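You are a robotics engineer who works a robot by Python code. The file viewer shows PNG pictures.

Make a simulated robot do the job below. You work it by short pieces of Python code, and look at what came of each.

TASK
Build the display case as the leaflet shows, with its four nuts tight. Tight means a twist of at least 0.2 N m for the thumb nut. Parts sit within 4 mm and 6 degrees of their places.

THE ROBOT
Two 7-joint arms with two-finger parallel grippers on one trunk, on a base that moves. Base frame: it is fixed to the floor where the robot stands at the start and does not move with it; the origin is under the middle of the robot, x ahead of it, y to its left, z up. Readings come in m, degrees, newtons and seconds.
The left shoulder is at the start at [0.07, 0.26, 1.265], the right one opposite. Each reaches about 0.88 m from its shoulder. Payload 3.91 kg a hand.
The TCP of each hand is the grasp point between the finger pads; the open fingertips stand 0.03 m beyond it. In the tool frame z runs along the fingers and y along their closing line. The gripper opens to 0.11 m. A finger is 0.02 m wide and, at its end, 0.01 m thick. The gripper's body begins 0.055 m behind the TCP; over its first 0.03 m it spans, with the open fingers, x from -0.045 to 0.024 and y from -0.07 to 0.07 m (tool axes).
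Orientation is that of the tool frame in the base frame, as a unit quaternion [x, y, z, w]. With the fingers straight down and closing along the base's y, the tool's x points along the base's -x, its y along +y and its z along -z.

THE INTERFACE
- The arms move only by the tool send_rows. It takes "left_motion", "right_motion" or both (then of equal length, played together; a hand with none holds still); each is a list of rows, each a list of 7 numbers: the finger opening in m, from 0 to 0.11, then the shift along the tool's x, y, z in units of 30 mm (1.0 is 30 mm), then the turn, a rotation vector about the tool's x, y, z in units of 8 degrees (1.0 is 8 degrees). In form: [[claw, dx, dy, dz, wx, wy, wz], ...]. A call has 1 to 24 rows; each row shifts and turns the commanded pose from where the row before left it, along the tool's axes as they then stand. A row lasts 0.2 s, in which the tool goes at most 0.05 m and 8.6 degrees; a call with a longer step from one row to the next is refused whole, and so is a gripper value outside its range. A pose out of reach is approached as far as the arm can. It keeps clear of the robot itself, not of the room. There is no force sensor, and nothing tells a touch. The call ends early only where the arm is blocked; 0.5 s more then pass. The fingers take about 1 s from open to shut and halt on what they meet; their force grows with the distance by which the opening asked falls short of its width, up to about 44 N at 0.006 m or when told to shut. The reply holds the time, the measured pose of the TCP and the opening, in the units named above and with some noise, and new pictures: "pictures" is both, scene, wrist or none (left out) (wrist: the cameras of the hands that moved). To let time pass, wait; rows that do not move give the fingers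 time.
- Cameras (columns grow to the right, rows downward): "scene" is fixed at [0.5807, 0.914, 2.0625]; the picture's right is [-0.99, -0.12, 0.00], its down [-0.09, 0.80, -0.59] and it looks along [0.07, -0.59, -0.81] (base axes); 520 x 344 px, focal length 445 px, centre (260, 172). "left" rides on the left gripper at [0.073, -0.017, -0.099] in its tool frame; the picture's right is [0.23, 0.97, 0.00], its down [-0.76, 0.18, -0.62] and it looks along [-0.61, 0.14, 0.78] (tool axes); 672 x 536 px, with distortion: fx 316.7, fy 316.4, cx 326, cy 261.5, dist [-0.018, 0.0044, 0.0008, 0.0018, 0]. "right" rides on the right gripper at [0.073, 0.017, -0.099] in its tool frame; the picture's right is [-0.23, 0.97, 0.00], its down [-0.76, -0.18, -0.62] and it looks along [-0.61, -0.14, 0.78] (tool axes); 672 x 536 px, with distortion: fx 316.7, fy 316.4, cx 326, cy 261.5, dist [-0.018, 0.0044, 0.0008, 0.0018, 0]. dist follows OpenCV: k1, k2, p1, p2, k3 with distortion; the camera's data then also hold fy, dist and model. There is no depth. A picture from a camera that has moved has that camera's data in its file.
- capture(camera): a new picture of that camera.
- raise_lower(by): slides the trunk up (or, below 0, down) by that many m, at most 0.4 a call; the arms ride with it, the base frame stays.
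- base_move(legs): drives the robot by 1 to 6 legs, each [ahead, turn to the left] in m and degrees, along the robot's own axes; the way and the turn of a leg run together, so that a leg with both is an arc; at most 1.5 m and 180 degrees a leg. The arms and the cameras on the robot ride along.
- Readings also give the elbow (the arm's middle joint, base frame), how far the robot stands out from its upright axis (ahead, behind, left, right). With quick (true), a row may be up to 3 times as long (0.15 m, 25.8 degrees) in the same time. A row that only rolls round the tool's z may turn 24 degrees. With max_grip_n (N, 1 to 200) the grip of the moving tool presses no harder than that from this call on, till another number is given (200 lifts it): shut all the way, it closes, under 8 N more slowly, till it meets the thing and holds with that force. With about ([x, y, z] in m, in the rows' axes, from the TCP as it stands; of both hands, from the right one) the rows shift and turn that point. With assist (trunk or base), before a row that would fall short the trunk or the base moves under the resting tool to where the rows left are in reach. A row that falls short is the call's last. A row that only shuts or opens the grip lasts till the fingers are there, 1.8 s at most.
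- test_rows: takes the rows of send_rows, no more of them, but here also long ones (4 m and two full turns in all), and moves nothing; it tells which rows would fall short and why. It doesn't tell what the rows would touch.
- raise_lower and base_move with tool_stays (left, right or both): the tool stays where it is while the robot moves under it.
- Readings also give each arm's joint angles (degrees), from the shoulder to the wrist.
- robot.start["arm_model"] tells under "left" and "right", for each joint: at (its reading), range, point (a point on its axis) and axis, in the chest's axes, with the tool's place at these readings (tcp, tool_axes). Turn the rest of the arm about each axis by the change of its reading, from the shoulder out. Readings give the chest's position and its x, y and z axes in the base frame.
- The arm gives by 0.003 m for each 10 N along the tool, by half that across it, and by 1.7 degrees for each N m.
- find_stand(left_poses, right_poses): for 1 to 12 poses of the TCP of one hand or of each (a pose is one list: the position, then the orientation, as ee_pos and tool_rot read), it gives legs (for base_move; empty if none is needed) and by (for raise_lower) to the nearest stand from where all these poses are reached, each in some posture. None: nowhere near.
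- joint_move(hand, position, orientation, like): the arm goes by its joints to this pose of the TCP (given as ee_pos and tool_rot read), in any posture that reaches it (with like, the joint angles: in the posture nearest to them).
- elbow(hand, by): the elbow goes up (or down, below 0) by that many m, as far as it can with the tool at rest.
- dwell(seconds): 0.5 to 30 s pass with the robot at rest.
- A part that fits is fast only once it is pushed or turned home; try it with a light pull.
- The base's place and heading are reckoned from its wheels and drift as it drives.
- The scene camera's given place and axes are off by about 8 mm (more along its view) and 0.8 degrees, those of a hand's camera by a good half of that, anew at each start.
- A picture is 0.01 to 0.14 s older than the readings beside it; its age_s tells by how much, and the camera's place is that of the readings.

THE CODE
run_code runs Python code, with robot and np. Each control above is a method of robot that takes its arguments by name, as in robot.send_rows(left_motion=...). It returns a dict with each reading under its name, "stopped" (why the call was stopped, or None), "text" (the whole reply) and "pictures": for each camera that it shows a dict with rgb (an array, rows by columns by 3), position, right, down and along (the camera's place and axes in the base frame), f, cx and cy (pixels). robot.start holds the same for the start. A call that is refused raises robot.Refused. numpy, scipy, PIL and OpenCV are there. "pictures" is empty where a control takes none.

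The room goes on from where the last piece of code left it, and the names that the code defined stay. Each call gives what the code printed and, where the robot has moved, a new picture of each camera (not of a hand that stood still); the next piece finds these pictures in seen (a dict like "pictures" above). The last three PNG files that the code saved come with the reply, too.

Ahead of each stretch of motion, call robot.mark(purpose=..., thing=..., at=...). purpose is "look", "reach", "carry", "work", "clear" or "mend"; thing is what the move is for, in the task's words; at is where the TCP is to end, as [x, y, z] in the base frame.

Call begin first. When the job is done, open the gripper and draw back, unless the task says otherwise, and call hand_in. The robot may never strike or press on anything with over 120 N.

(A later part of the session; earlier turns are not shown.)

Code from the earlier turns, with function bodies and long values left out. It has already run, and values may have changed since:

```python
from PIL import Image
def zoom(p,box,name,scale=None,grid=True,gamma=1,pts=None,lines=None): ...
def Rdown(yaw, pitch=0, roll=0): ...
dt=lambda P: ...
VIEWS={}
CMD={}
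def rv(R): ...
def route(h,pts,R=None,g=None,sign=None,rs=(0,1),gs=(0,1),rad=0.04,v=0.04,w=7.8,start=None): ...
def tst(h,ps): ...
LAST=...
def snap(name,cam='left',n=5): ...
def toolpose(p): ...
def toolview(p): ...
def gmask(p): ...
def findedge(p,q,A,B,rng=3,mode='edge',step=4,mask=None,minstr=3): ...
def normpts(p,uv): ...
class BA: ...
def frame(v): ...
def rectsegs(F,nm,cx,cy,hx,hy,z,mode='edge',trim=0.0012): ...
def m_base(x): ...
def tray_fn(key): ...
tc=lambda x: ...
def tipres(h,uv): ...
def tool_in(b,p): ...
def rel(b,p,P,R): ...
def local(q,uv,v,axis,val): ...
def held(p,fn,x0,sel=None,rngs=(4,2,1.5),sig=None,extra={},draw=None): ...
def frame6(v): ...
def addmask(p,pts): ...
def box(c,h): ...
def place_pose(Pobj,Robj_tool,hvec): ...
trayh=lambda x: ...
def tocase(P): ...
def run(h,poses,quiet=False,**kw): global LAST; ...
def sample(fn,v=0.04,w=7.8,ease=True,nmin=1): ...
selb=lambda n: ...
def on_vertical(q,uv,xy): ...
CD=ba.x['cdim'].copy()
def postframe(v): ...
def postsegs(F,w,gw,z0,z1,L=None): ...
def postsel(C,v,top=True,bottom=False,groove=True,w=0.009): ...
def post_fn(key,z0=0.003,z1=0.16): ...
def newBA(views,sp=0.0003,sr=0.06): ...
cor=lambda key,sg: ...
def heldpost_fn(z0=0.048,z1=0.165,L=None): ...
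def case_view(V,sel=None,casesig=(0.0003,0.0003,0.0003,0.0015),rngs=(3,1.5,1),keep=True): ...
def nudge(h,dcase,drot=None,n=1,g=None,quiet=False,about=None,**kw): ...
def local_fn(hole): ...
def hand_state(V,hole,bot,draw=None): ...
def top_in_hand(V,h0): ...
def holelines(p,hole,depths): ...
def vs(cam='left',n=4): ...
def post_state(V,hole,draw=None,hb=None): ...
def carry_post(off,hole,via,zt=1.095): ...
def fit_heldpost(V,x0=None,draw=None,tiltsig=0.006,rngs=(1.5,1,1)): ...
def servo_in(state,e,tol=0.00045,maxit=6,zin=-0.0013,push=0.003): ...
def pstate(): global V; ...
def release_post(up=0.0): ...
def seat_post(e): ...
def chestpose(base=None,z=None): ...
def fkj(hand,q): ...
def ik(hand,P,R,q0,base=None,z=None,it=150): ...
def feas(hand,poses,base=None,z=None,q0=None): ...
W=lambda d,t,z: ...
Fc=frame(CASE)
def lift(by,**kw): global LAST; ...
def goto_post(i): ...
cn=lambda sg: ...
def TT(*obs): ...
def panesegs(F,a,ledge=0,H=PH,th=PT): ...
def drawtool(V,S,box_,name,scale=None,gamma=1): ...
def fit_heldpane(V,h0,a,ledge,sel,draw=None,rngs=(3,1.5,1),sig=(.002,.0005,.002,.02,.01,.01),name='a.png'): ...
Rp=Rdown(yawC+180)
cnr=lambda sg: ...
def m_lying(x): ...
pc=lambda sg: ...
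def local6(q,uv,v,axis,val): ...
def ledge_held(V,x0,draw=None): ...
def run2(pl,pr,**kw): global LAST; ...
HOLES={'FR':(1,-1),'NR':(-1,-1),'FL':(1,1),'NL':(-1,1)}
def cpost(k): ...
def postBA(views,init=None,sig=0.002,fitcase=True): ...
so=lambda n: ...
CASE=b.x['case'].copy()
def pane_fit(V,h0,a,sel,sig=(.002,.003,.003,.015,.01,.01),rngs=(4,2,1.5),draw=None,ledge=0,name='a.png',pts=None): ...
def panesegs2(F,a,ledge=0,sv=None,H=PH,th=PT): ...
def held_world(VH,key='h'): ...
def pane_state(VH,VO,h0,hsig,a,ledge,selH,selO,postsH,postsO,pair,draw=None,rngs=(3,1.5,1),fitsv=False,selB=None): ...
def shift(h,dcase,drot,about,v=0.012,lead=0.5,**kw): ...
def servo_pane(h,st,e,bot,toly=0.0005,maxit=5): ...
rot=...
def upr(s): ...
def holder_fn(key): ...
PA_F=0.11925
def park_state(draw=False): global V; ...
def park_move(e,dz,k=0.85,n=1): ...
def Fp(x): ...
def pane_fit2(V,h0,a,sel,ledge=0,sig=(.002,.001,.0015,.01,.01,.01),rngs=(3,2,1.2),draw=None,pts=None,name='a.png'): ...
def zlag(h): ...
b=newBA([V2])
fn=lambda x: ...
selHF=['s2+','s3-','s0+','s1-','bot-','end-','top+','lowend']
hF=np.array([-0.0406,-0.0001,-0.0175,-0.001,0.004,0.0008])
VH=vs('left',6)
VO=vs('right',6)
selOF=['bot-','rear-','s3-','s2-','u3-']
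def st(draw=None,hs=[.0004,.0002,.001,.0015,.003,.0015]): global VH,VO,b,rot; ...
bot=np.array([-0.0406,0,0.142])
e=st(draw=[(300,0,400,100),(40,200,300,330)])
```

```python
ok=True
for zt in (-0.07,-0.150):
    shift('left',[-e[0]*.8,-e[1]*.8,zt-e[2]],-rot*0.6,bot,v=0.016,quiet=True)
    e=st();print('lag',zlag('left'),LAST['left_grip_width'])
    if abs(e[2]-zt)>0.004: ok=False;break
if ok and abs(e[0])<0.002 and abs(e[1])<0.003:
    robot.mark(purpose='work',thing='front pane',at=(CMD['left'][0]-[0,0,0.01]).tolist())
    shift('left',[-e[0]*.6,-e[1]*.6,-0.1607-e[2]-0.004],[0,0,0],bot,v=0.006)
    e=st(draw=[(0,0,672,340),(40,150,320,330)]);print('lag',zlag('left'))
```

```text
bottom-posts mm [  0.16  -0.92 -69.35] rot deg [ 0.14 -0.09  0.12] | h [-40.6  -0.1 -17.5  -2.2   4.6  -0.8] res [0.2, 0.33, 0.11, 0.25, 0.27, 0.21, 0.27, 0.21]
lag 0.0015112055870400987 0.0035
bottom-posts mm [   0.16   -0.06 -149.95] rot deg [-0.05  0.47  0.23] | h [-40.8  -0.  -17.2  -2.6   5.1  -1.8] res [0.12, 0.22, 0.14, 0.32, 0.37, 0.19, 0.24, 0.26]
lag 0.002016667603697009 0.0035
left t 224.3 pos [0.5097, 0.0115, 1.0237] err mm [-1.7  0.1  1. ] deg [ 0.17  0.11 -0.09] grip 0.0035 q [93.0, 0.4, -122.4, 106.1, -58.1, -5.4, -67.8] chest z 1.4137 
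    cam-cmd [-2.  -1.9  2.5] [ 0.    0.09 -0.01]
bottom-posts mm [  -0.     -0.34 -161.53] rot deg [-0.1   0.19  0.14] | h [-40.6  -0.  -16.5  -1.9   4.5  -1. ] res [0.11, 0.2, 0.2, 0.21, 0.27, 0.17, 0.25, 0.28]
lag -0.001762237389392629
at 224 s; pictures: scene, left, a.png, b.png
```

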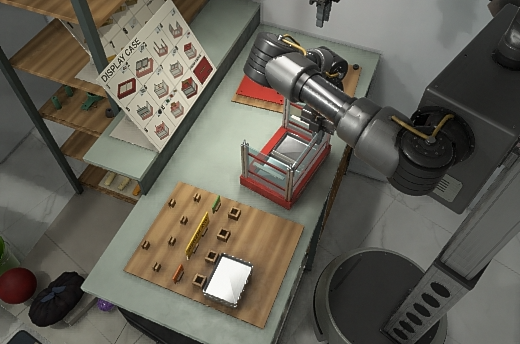

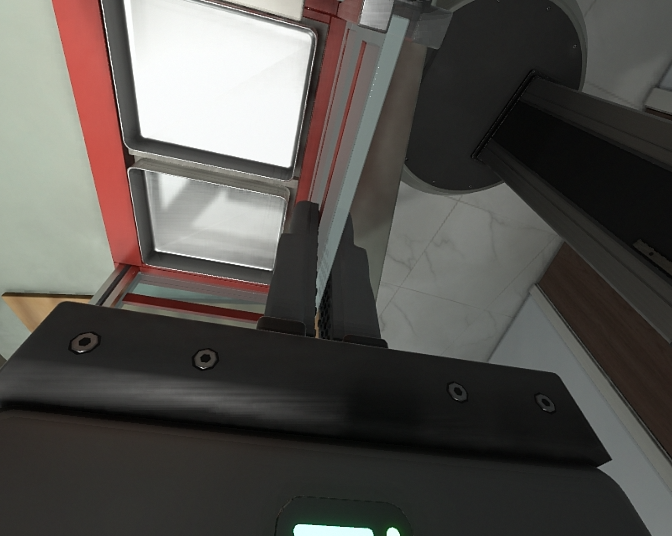

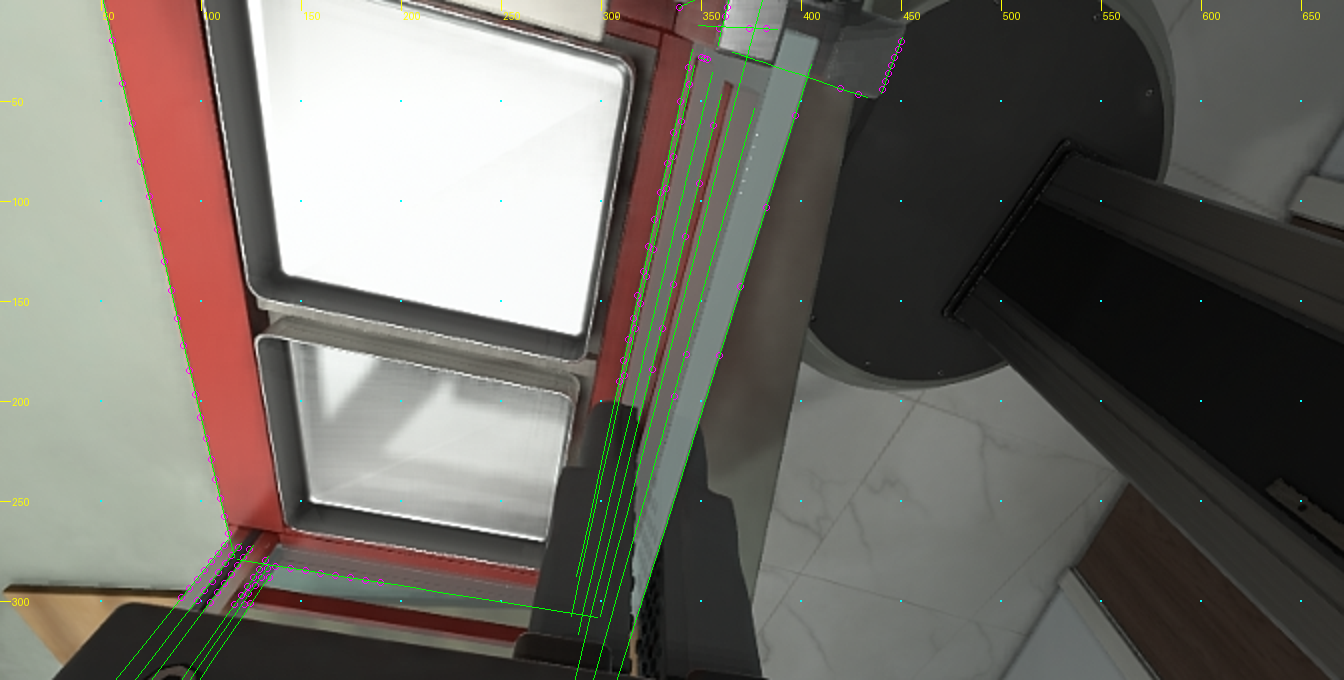

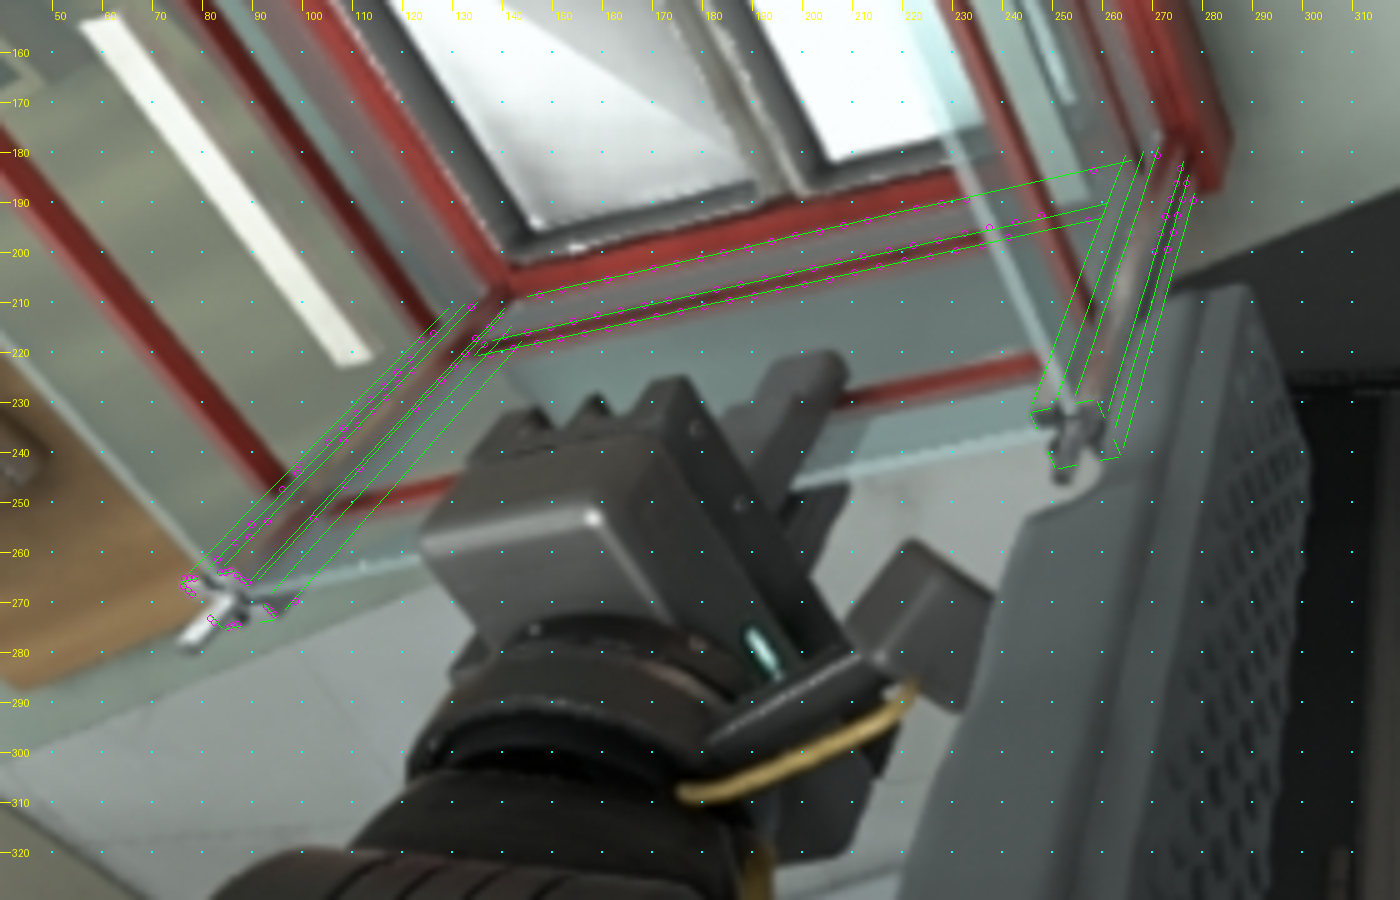

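```python
P,R,g=CMD['left']
pl=route('left',[P+[0,0,0.095],Fc([-0.07,0.25,0.238]),W(0.60,0.655,1.03)],R=Rdown(165),rs=(0.2,1),rad=0.04,g=0.03,start=(P+[0,0,0.003],R,0.025))
pr=route('right',[W(0.60,-0.263,1.10),W(0.60,-0.263,1.02)],R=Rdown(165),rad=0.05,g=0.035)
print(feas('left',[('hov',W(0.60,0.655,1.03),Rdown(165)),('grip',W(0.584,0.664,0.905),Rdown(165))]))
tst('right',pr)
robot.mark(purpose='clear',thing='front pane',at=(P+[0,0,0.09]).tolist())
run('left',[(P+[0,0,0.003],R,0.025)],quiet=True)
tst('left',pl)
robot.mark(purpose='reach',thing='shelf (right hand) and tray (left hand)',at=W(0.587,-0.263,0.9).tolist())
run2(pl,pr)
VL=snap('trayB1','left',6);VR=snap('shelf1','right',6);Sx=vs('scene',6)
zoom(VL,(0,0,672,400),'a.png',scale=2);zoom(VR,(0,0,672,400),'b.png',scale=2);zoom(Sx,(220,20,380,220),'c.png',scale=5)
```

```text
hov:19(j5) grip:35(j3)
11 every row is in reach
18 every row is in reach
left t 229.9 pos [0.7501, 0.4747, 1.0296] err mm [ 1.  -2.7 -0.4] deg [-0.11  0.01 -0.63] grip 0.0294 q [98.2, 81.7, -125.9, 106.1, -62.7, -6.3, -48.2] chest z 1.4131 
right t 229.9 pos [0.512, -0.4087, 1.0207] err mm [0.5 0.6 0.7] deg [-0.01 -0.11  0.18] grip 0.0345 q [89.2, 16.8, -129.2, 51.1, -56.9, 22.9, -68.6] chest z 1.4131 
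trayB1 cam-cmd [ 0.6 -3.7 -0.4] [-0.14 -0.12 -0.33]
shelf1 cam-cmd [2.3 0.7 0.6] [-0.05  0.01  0.21]
at 230 s; pictures: scene, right, left, a.png, b.png, c.png
```

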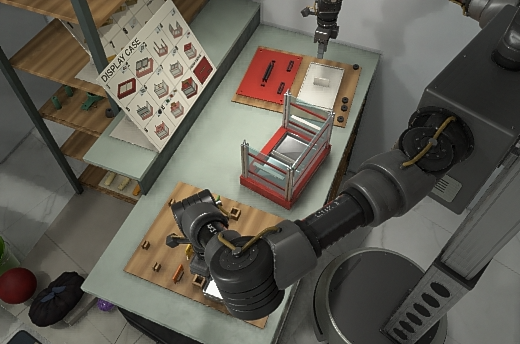

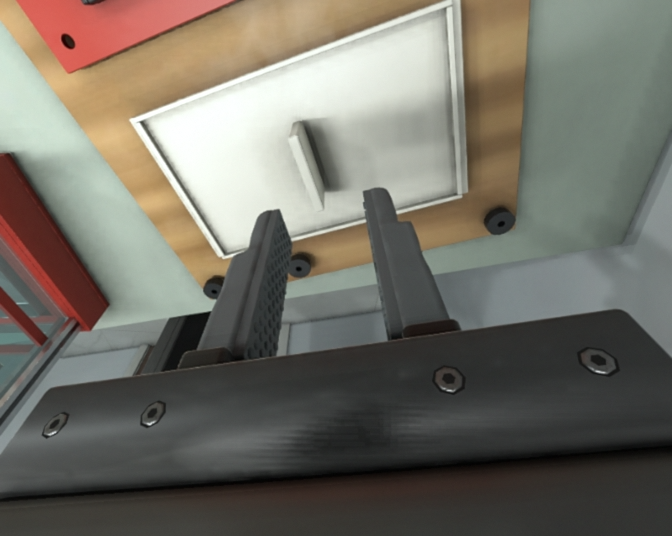

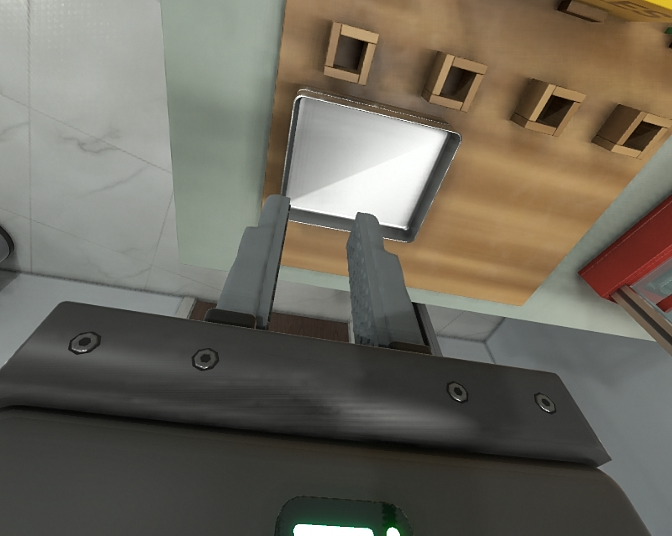

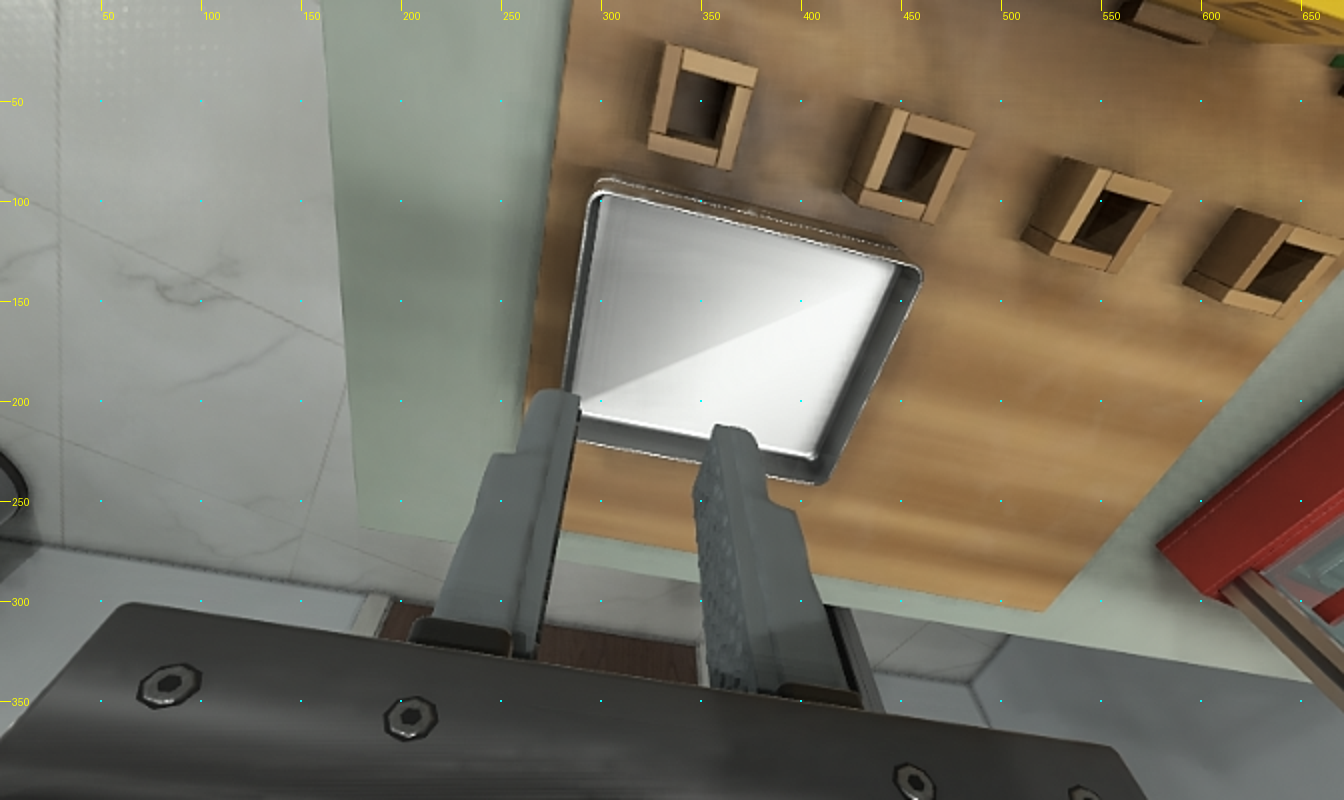

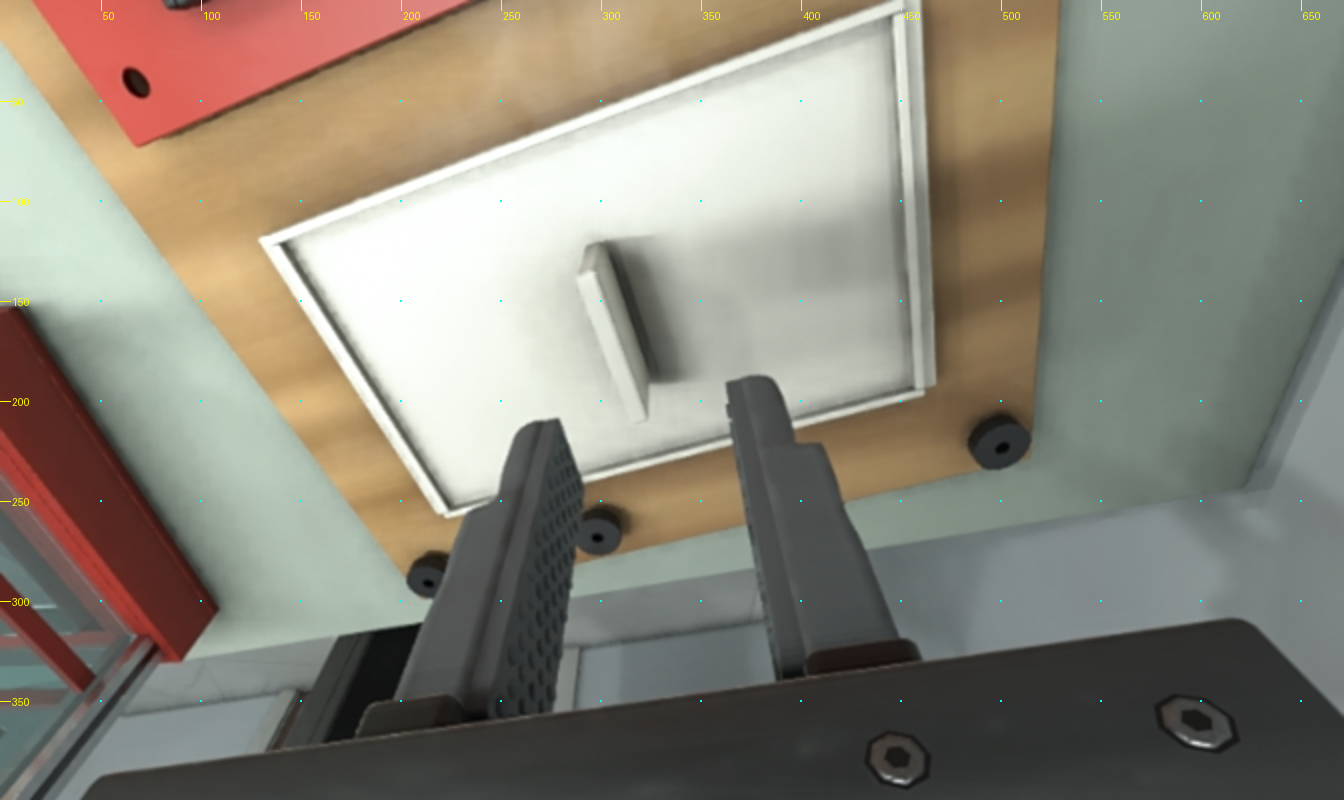

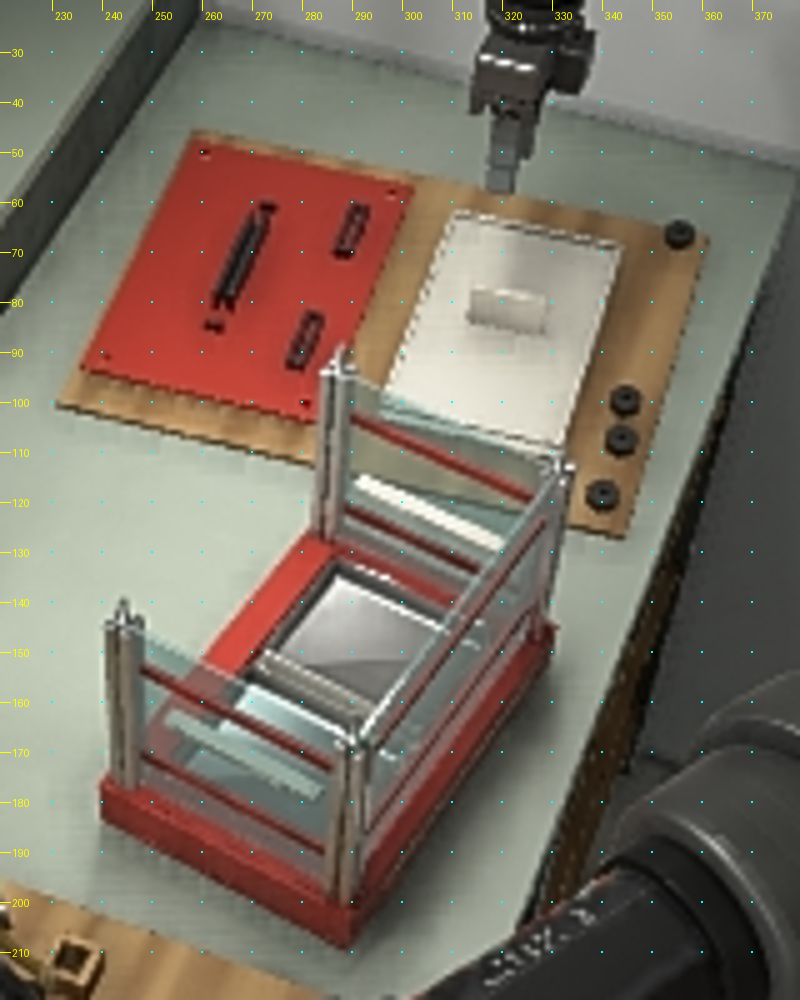

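```python
VRw=VO  # right view from the waypoint
def montage(items,name,cols=3,size=420):
    ims=[]
    for it in items:
        p,c,r=it[:3];kw=it[3] if len(it)>3 else {}
        zoom(p,(c[0]-r,c[1]-r,c[0]+r,c[1]+r),'tmp.png',scale=max(1,size//(2*r)),**kw);ims.append(Image.open('tmp.png').copy())
    rows=(len(ims)+cols-1)//cols;M=Image.new('RGB',(cols*(size+4),rows*(size+4)))
    for i,im in enumerate(ims): M.paste(im,((i%cols)*(size+4),(i//cols)*(size+4)))
    import os;os.remove('tmp.png');M.save(name)
g_={'gamma':2.0}
montage([(VR,(138,124),15,g_),(VR,(452,15),15,g_),(VR,(460,192),15,g_),(VR,(222,252),15,g_),(VR,(297,131),15,g_),(VR,(320,200),15,g_)],'a.png')
montage([(VRw,(340,15),15,g_),(VRw,(376,102),15,g_),(VRw,(542,15),15,g_),(VRw,(448,25),21,g_)],'b.png')
print(VRw['name'],VRw['position'])
```

```text
v87 [ 0.5927 -0.2785  1.3801]
at 230 s; pictures: a.png, b.png
```

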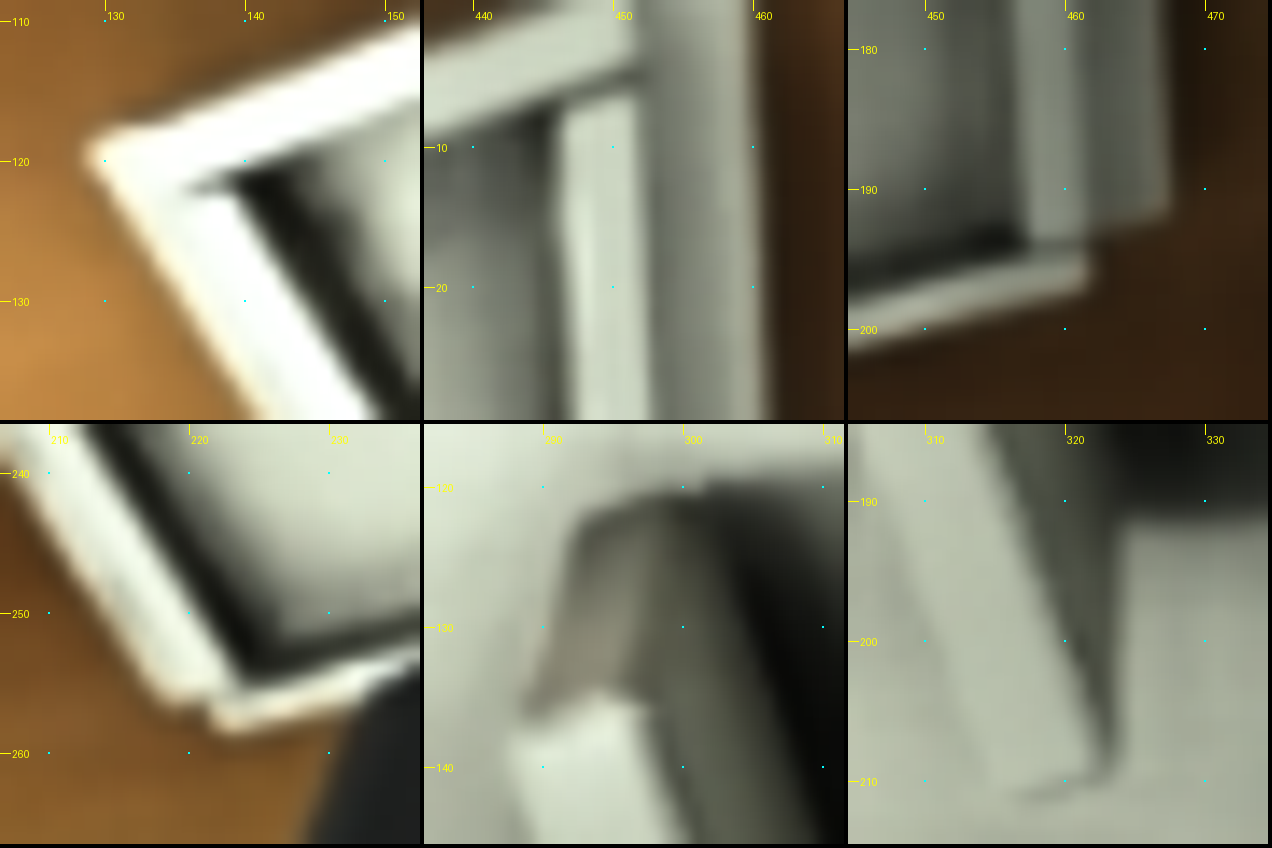

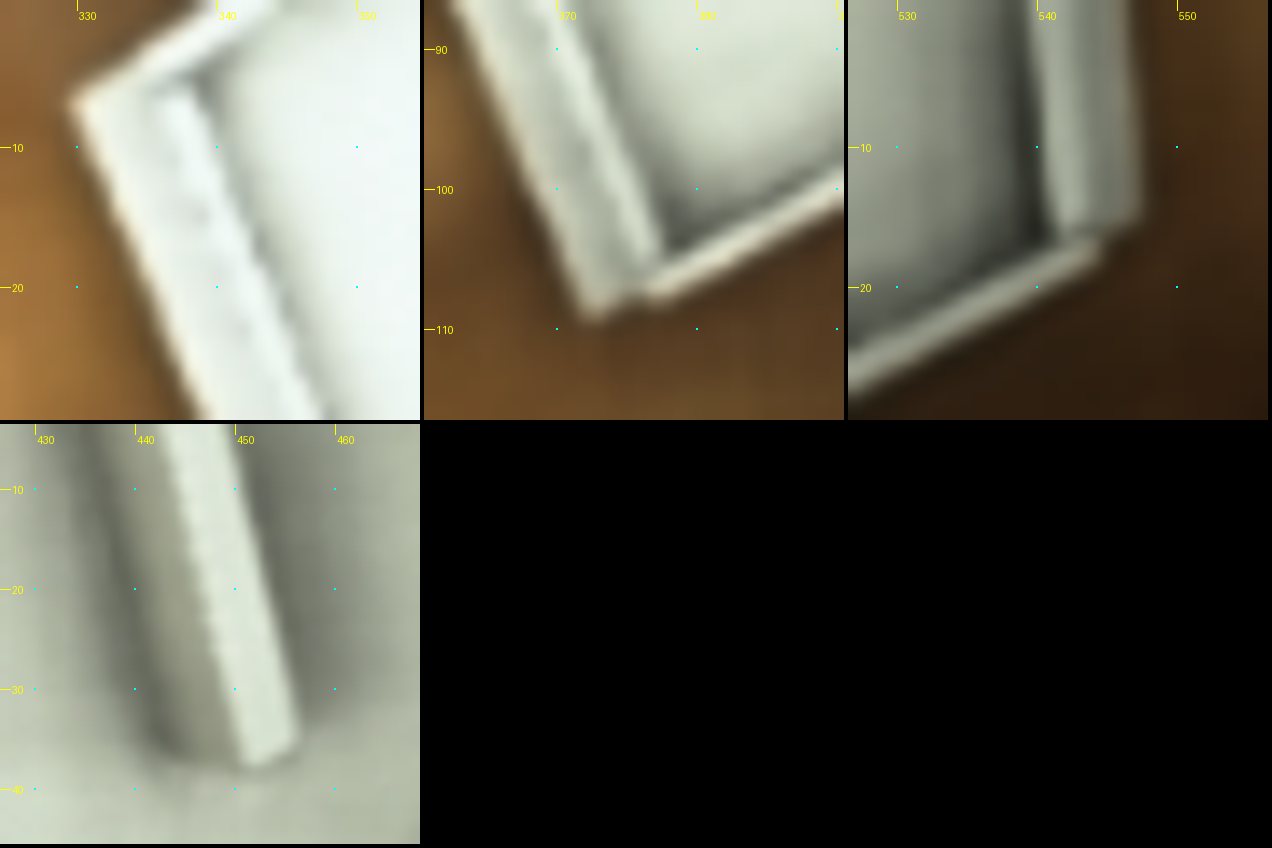

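```python
def shelfsegs(F,D):
    sx,sy,tp,ry,rt,rh,hl,ht,hh=D;S=[]
    for s_,n in((1,'+'),(-1,'-')):
        S.append(('py'+n,F([-sx+.003,s_*sy,tp]),F([sx-.003,s_*sy,tp]),'edge'))
        S.append(('pby'+n,F([-sx+.003,s_*sy,0]),F([sx-.003,s_*sy,0]),'edge'))
        S.append(('rx'+n,F([s_*sx,-ry+.003,rh]),F([s_*sx,ry-.003,rh]),'edge'))
        S.append(('bx'+n,F([s_*sx,-ry+.003,0]),F([s_*sx,ry-.003,0]),'edge'))
        S.append(('ix'+n,F([s_*(sx-rt),-ry+.006,rh]),F([s_*(sx-rt),ry-.006,rh]),'edge'))
        S.append(('ry'+n,F([-sx+.005,s_*ry,rh]),F([sx-.005,s_*ry,rh]),'edge'))
        S.append(('iy'+n,F([-sx+.006,s_*(ry-rt),rh]),F([sx-.006,s_*(ry-rt),rh]),'edge'))
        S.append(('hy'+n,F([-hl+.002,s_*ht,hh]),F([hl-.002,s_*ht,hh]),'edge'))
        S.append(('hx'+n,F([s_*hl,-ht,hh]),F([s_*hl,ht,hh]),'edge'))
    return S
VRw['name']='shelf0';VIEWS['shelf0']=VRw
b=newBA([VR,VRw]);b.par('s',np.r_[W(0.587,-0.263,0.8455),np.radians(-15)],[.01,.01,.0005,.1]);b.par('D',[.069,.12,.004,.114,.003,.008,.03,.003,.035],[.005,.005,.002,.005,.001,.004,.01,.001,.01])
def SP(fn): return lambda x:frame(x['s'])(fn(*x['D']))
b.addpt(VR,SP(lambda sx,sy,tp,ry,rt,rh,hl,ht,hh:[[sx,sy,tp],[-sx,sy,tp],[-sx,ry,rh],[-sx,-ry,rh],[-sx,-sy,tp],[hl,ht,hh],[hl,-ht,hh],[-hl,ht,hh],[-hl,-ht,hh],[hl,ht,tp],[hl,-ht,tp],[sx-rt,ry-rt,rh],[sx-rt,-ry+rt,rh],[sx-rt,-ry,rh],[-hl,-ht,tp]]),
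  [(128.3,119.2),(218,256.7),(222,258.5),(461.7,197),(466,192),(288,138),(296.3,135.3),(315.5,211.7),(322,210),(292.5,122.5),(299,120.5),(138.7,121.7),(446.3,7),(451.7,5.3),(324,191.5)],0.8)
b.addpt(VRw,SP(lambda sx,sy,tp,ry,rt,rh,hl,ht,hh:[[sx,sy,tp],[-sx,sy,tp],[-sx,ry,rh],[-sx,-ry,rh],[-sx,-sy,tp],[-hl,ht,hh],[-hl,-ht,hh]]),[(329.3,6.8),(372.3,109.3),(377,108),(544.5,18.3),(547.5,15.3),(451.3,38),(456.3,35.5)],0.8)
b.solve();print(dt(b.x['s'][:3]),np.degrees(b.x['s'][3]),(b.x['D']*1000).round(1),(b.sd['D']*1000).round(1))
fn=lambda x:shelfsegs(frame(x['s']),x['D'])
b.add(VR,fn,['py+','pby-','rx-','ix-','bx+','ix+','iy+','iy-','ry-','hy-']);b.add(VRw,fn,['py+','py-','rx-','ix-','iy-','hy+','hy-'])
b.fit((2,1.5,1));print(dt(b.x['s'][:3]),np.degrees(b.x['s'][3]),(b.x['D']*1000).round(1),(b.sd['D']*1000).round(1),[round(float(np.sqrt(np.mean(d**2))),2) for d in b.res(b.x,True)])
b.draw(VR,(110,0,490,280),'a.png')
SH=b.x['s'].copy();SD=b.x['D'].copy();print(b.x['v_shelf1'])
```

```text
[[ 0.5812 -0.2438  0.8458]] -10.697262853432376 [ 70.1 122.6   7.6 116.7   3.   12.2  30.    2.8  44.4] [0.4 0.6 1.4 0.6 0.3 1.5 0.3 0.2 1.4]
[[ 0.581  -0.2439  0.846 ]] -10.7029236264526 [ 70.5 123.2   6.3 116.9   3.2  10.9  30.    3.1  43.5] [0.3 0.3 0.8 0.5 0.1 1.1 0.2 0.1 1. ] [0.27, 0.19, 0.66, 0.45]
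[ 0.0004 -0.0008 -0.0013  0.0004 -0.0013  0.0003]
at 230 s; pictures: a.png
```

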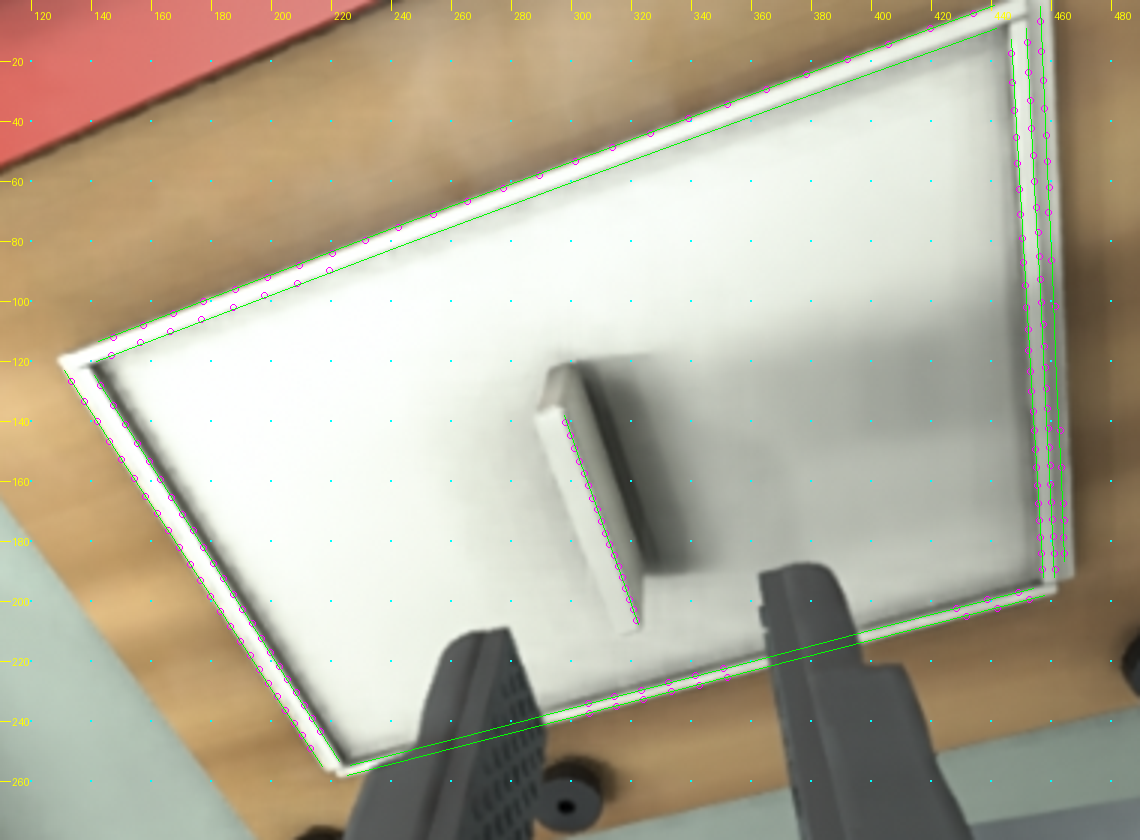

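```python
b.items=[it for it in b.items if False]
b.add(VR,fn,['py+','py-','rx-','ix-','bx+','ix+','iy+','iy-','ry-','hy-']);b.add(VRw,fn,['py+','py-','rx-','ix-','iy-','hy+','hy-'])
b.x['D'][1]=0.1222;b.x['D'][2]=0.007
b.fit((3,2,1.5,1));print(dt(b.x['s'][:3]),np.degrees(b.x['s'][3]),(b.x['D']*1000).round(1),(b.sd['D']*1000).round(1),[round(float(np.sqrt(np.mean(d**2))),2) for d in b.res(b.x,True)])
b.draw(VR,(110,0,490,280),'a.png');b.draw(VRw,(310,0,570,130),'b.png')
print(b.x['v_shelf1'],b.x['v_shelf0'])
```

```text
[[ 0.5812 -0.2439  0.8459]] -10.708240172127207 [ 70.3 122.9   7.4 116.4   3.2  12.1  29.9   3.1  44.5] [0.3 0.4 1.2 0.5 0.1 1.2 0.2 0.1 1.1] [0.28, 0.19, 0.68, 0.42]
[ 0.0003 -0.0007 -0.0011  0.001  -0.0013  0.0003] [-0.0003  0.0006  0.0003  0.0017  0.0012 -0.0009]
at 230 s; pictures: a.png, b.png
```

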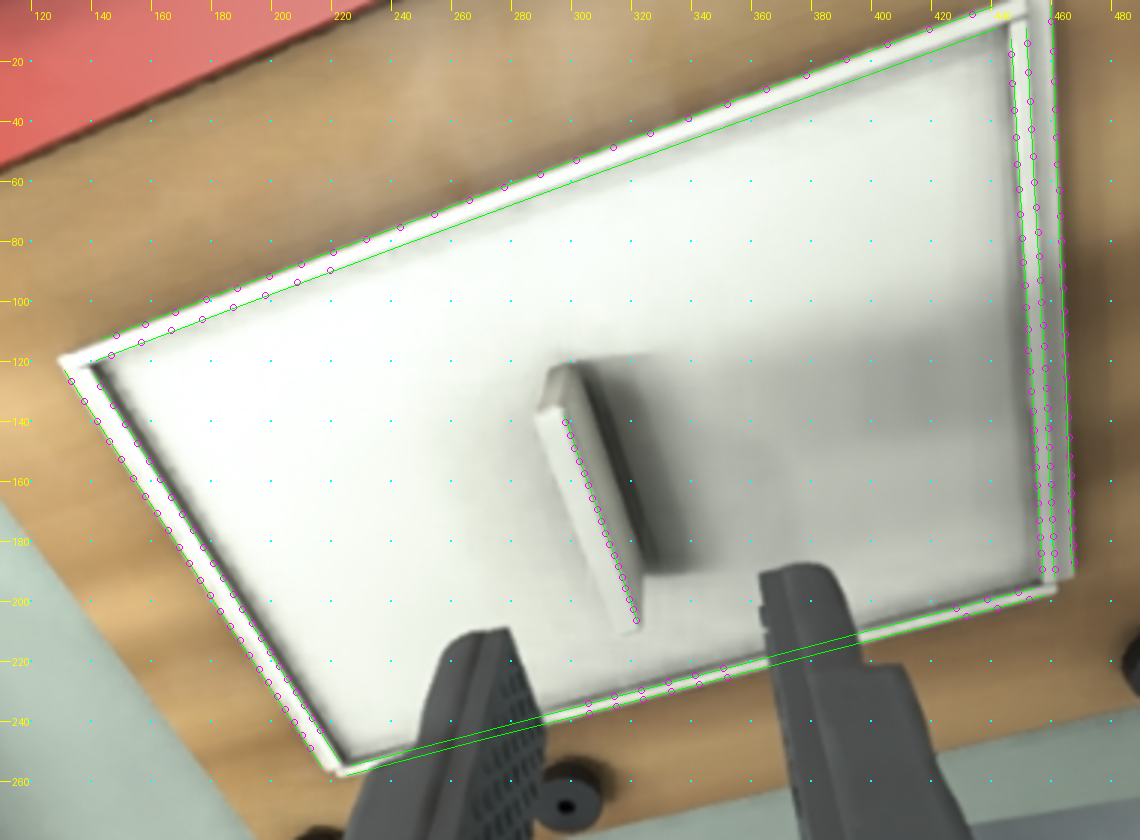

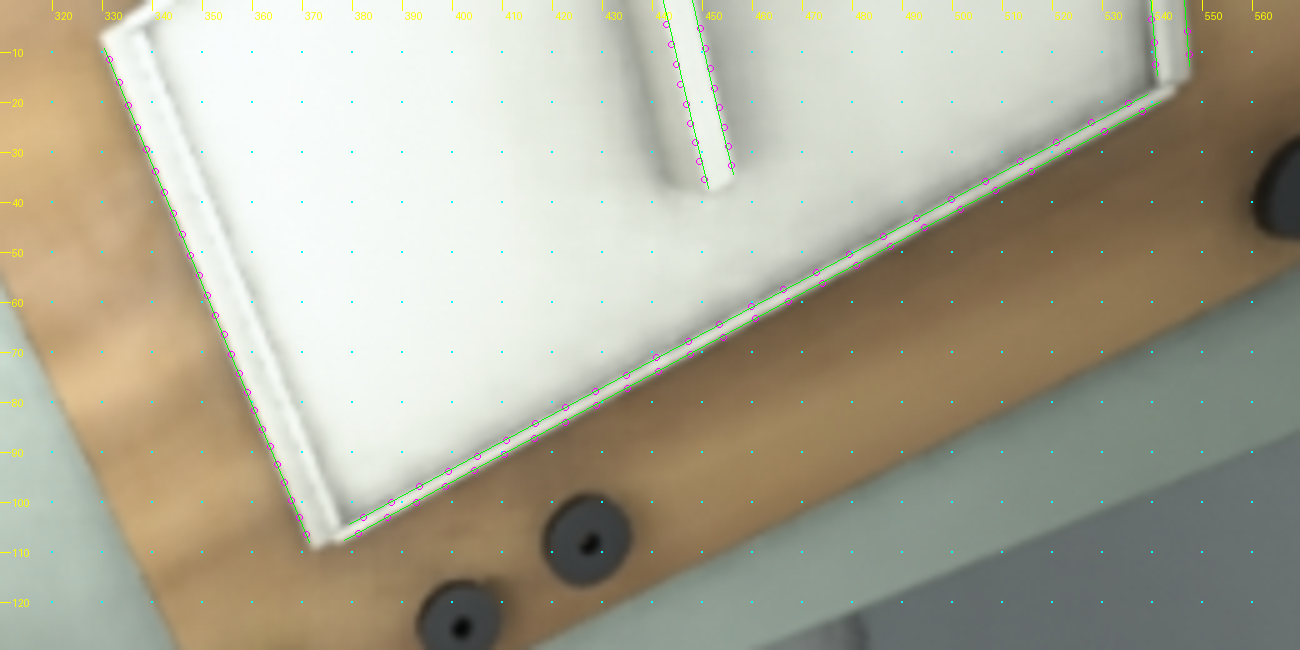

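```python
SH=b.x['s'].copy();SD=b.x['D'].copy();bS=b
Rs=Rdown(np.degrees(SH[3])+180)
Gs=np.r_[SH[:2],0.8455+0.0072+0.0315+0.003]
Pc,Rcm=rel(b,VR,Gs,Rs);print(Gs,Pc)
print(feas('right',[('grip',Gs,Rs),('up',Gs+[0,0,0.24],Rs),('hov',Fc([0,0,0.24]),Rp),('low',Fc([0,0,0.12]),Rp)]))
robot.mark(purpose='reach',thing='shelf',at=Gs.tolist())
run('right',route('right',[Pc+[0,0,0.06],Pc+[0,0,0.001]],R=Rcm,rs=(0,0.6),rad=0.02,v=0.025,g=0.028))
V=snap('shelf2','right',6)
b=newBA([VR,VRw,V]);b.par('s',SH,[.002,.002,.0005,.02]);b.par('D',SD,[.002,.002,.002,.002,.001,.002,.002,.001,.002])
b.add(VR,fn,['py+','py-','rx-','ix-','bx+','ix+','iy+','iy-','ry-','hy-']);b.add(VRw,fn,['py+','py-','rx-','ix-','iy-','hy+','hy-'])
b.add(V,fn,['py+','py-','rx-','ix-','rx+','ix+','iy+','iy-','hy-','hy+'])
b.fit((5,3,2,1));print(dt(b.x['s'][:3]),np.degrees(b.x['s'][3]),(b.x['D']*1000).round(1),(b.sd['D']*1000).round(1),[round(float(np.sqrt(np.mean(d**2))),2) for d in b.res(b.x,True)])
b.draw(V,(0,0,672,400),'a.png')
Pt,Rt=tool_in(b,V);print('shelf in tool',((b.x['s'][:3]-Pt)@Rt*1000).round(1),np.degrees(rv(Rt@Rdown(np.degrees(b.x['s'][3])+180).T)))
```

```text
[ 0.4983 -0.386   0.8872] [ 0.4966 -0.3858  0.8877]
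grip:25(j3) up:19(j5) hov:6(j2) low:5(j2)
right t 232.0 pos [0.4948, -0.386, 0.8891] err mm [-1.8 -0.2  0.4] deg [ 0.11 -0.19  0.02] grip 0.0284 q [72.7, 11.7, -128.3, 36.0, -49.2, 20.2, -76.1] chest z 1.414 
    cam-cmd [-1.1 -0.4  1.3] [-0.06 -0.21  0.04]
shelf2 cam-cmd [-1.5 -0.2  1.6] [-0.06 -0.21  0.04]
[[ 0.5812 -0.2442  0.8462]] -10.72461255784797 [ 70.1 122.8   8.  116.1   3.2  12.9  29.9   2.8  46.8] [0.3 0.3 0.8 0.4 0.1 0.8 2.  0.2 1. ] [0.26, 0.16, 0.18]
shelf in tool [ 2.8 -0.3 43. ] [ 0.1488 -0.171  -0.1766]
at 232 s; pictures: scene, right, a.png
```

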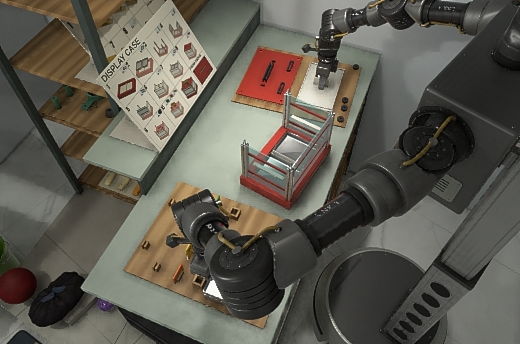

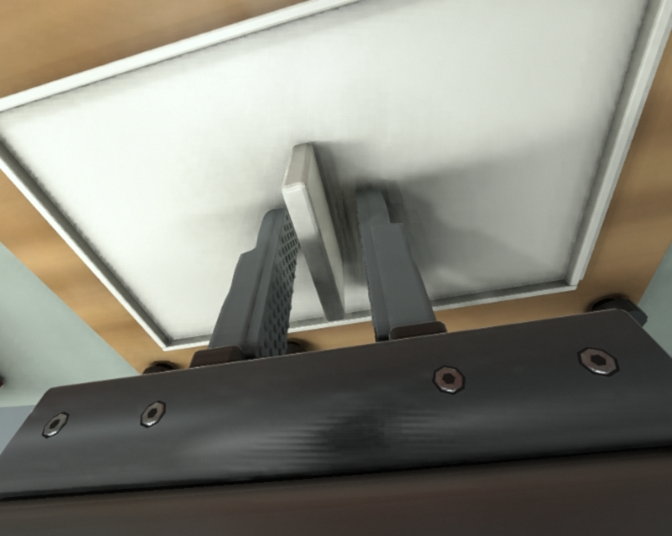

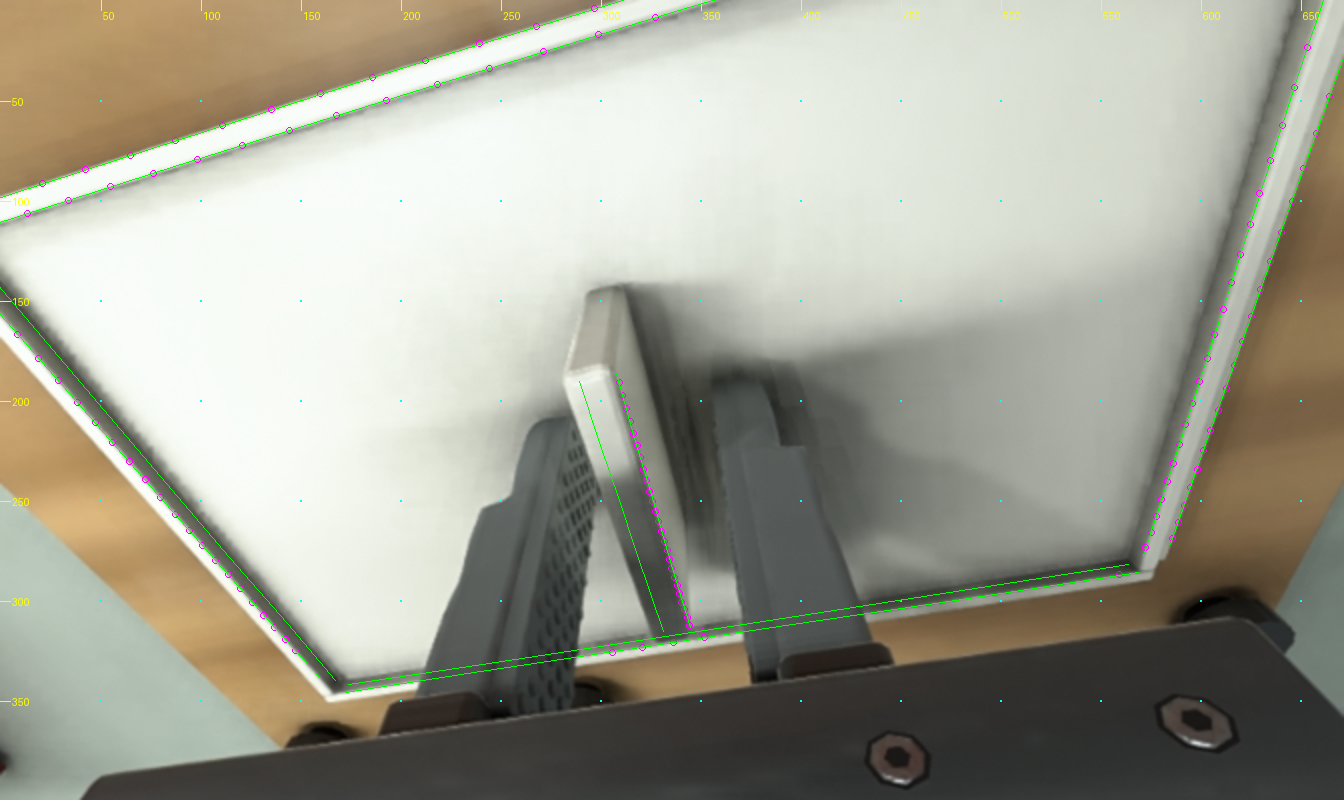

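```python
montage([(V,(168,342),15,g_),(V,(575,282),15,g_),(V,(295,185),21,g_),(V,(303,148),21,g_),(V,(15,110),15,g_),(V,(335,312),15,g_)],'b.png')
P,R,g=CMD['right']
ps=route('right',[np.r_[P[:2],1.135],Fc([0,0,0.252]),Fc([0,0,0.232])],R=Rp,rs=(0.3,0.9),rad=0.05,v=0.03,w=6)
tst('right',ps)
tst('right',ps[::3]+[ps[-1]]+[(Fc([0,0,z]),Rp,g) for z in(0.2,0.16,0.12)])
print(LAST['robot x, y, heading'],robot.start['arm_model']['right']['range'] if 'range' in robot.start['arm_model']['right'] else robot.start['arm_model']['right'])
```

```text
24 every row is in reach
12 every row is in reach
[0.1476, 0.2106, -34.6] [[-66.0, 170.0], [-23.0, 147.0], [-147.0, 147.0], [2.0, 144.0], [-84.0, 84.0], [-115.0, 115.0], [-172.0, 172.0]]
at 232 s; pictures: scene, b.png
```

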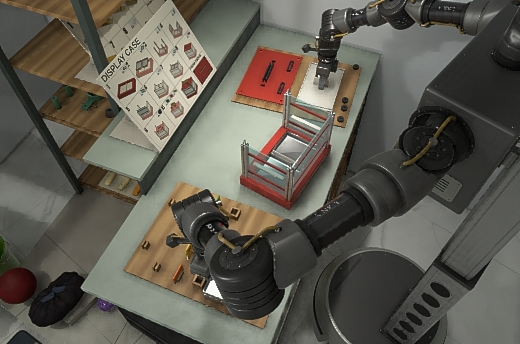

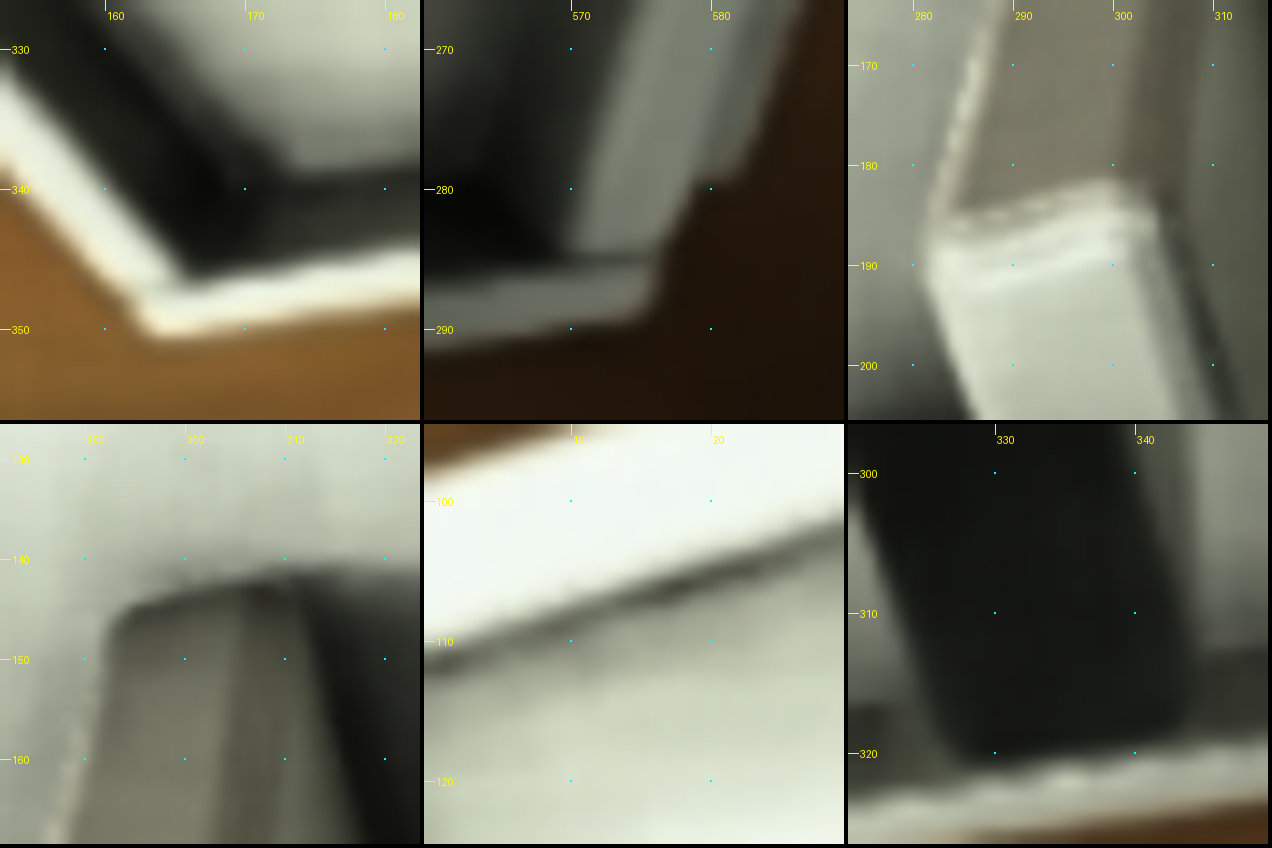

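```python
b=newBA([VR,VRw,V]);b.par('s',SH,[.002,.002,.0005,.02]);b.par('D',SD,[.002,.002,.002,.002,.001,.002,.002,.001,.002])
b.addpt(V,SP(lambda sx,sy,tp,ry,rt,rh,hl,ht,hh:[[-sx,ry,rh],[-sx,-ry,rh],[-sx,-sy,tp],[-sx+rt,-ry+rt,rh],[-sx+rt,ry-rt,rh],[-sx+rt,ry-rt,tp],[hl,ht,tp],[hl,-ht,tp]]),[(163,350.7),(575.3,289),(582,279.3),(569.7,286),(166.3,346.7),(173,339),(292.5,145.5),(311,141.5)],0.8)
b.add(VR,fn,['py+','py-','rx-','ix-','bx+','ix+','iy+','iy-','ry-']);b.add(VRw,fn,['py+','py-','rx-','ix-','iy-','hy+','hy-'])
b.fit((2,1.5))
selS=['ry+','py-','rx-','ix-','rx+','ix+','iy+','iy-']
b.add(V,fn,selS)
b.fit((2,1.5,1));print(dt(b.x['s'][:3]),np.degrees(b.x['s'][3]),(b.x['D']*1000).round(1),(b.sd['D']*1000).round(1),[round(float(np.sqrt(np.mean(d**2))),2) for d in b.res(b.x,True)])
b.draw(V,(0,0,672,400),'a.png');print(b.x['v_shelf2'],b.x['v_shelf1'],b.x['v_shelf0'])
Pt,Rt=tool_in(b,V);print('shelf in tool',((b.x['s'][:3]-Pt)@Rt*1000).round(1),np.degrees(rv(Rt@Rdown(np.degrees(b.x['s'][3])+180).T)))
```

```text
[[ 0.5811 -0.2436  0.8463]] -10.66256697216626 [ 70.  122.4   9.4 115.4   3.3  15.3  29.4   3.6  45.7] [0.2 0.3 0.8 0.4 0.1 0.8 0.3 0.1 1.1] [0.17, 0.14, 0.3, 0.9]
[-0.0001 -0.0006 -0.001   0.0007 -0.0005  0.0009] [-0.0005  0.0002  0.      0.0007 -0.0001 -0.001 ] [ 0.0006  0.0004  0.0002  0.0006 -0.0018  0.0008]
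shelf in tool [ 2.8 -1.6 42.2] [-0.0293 -0.1658 -0.1812]
at 232 s; pictures: a.png
```

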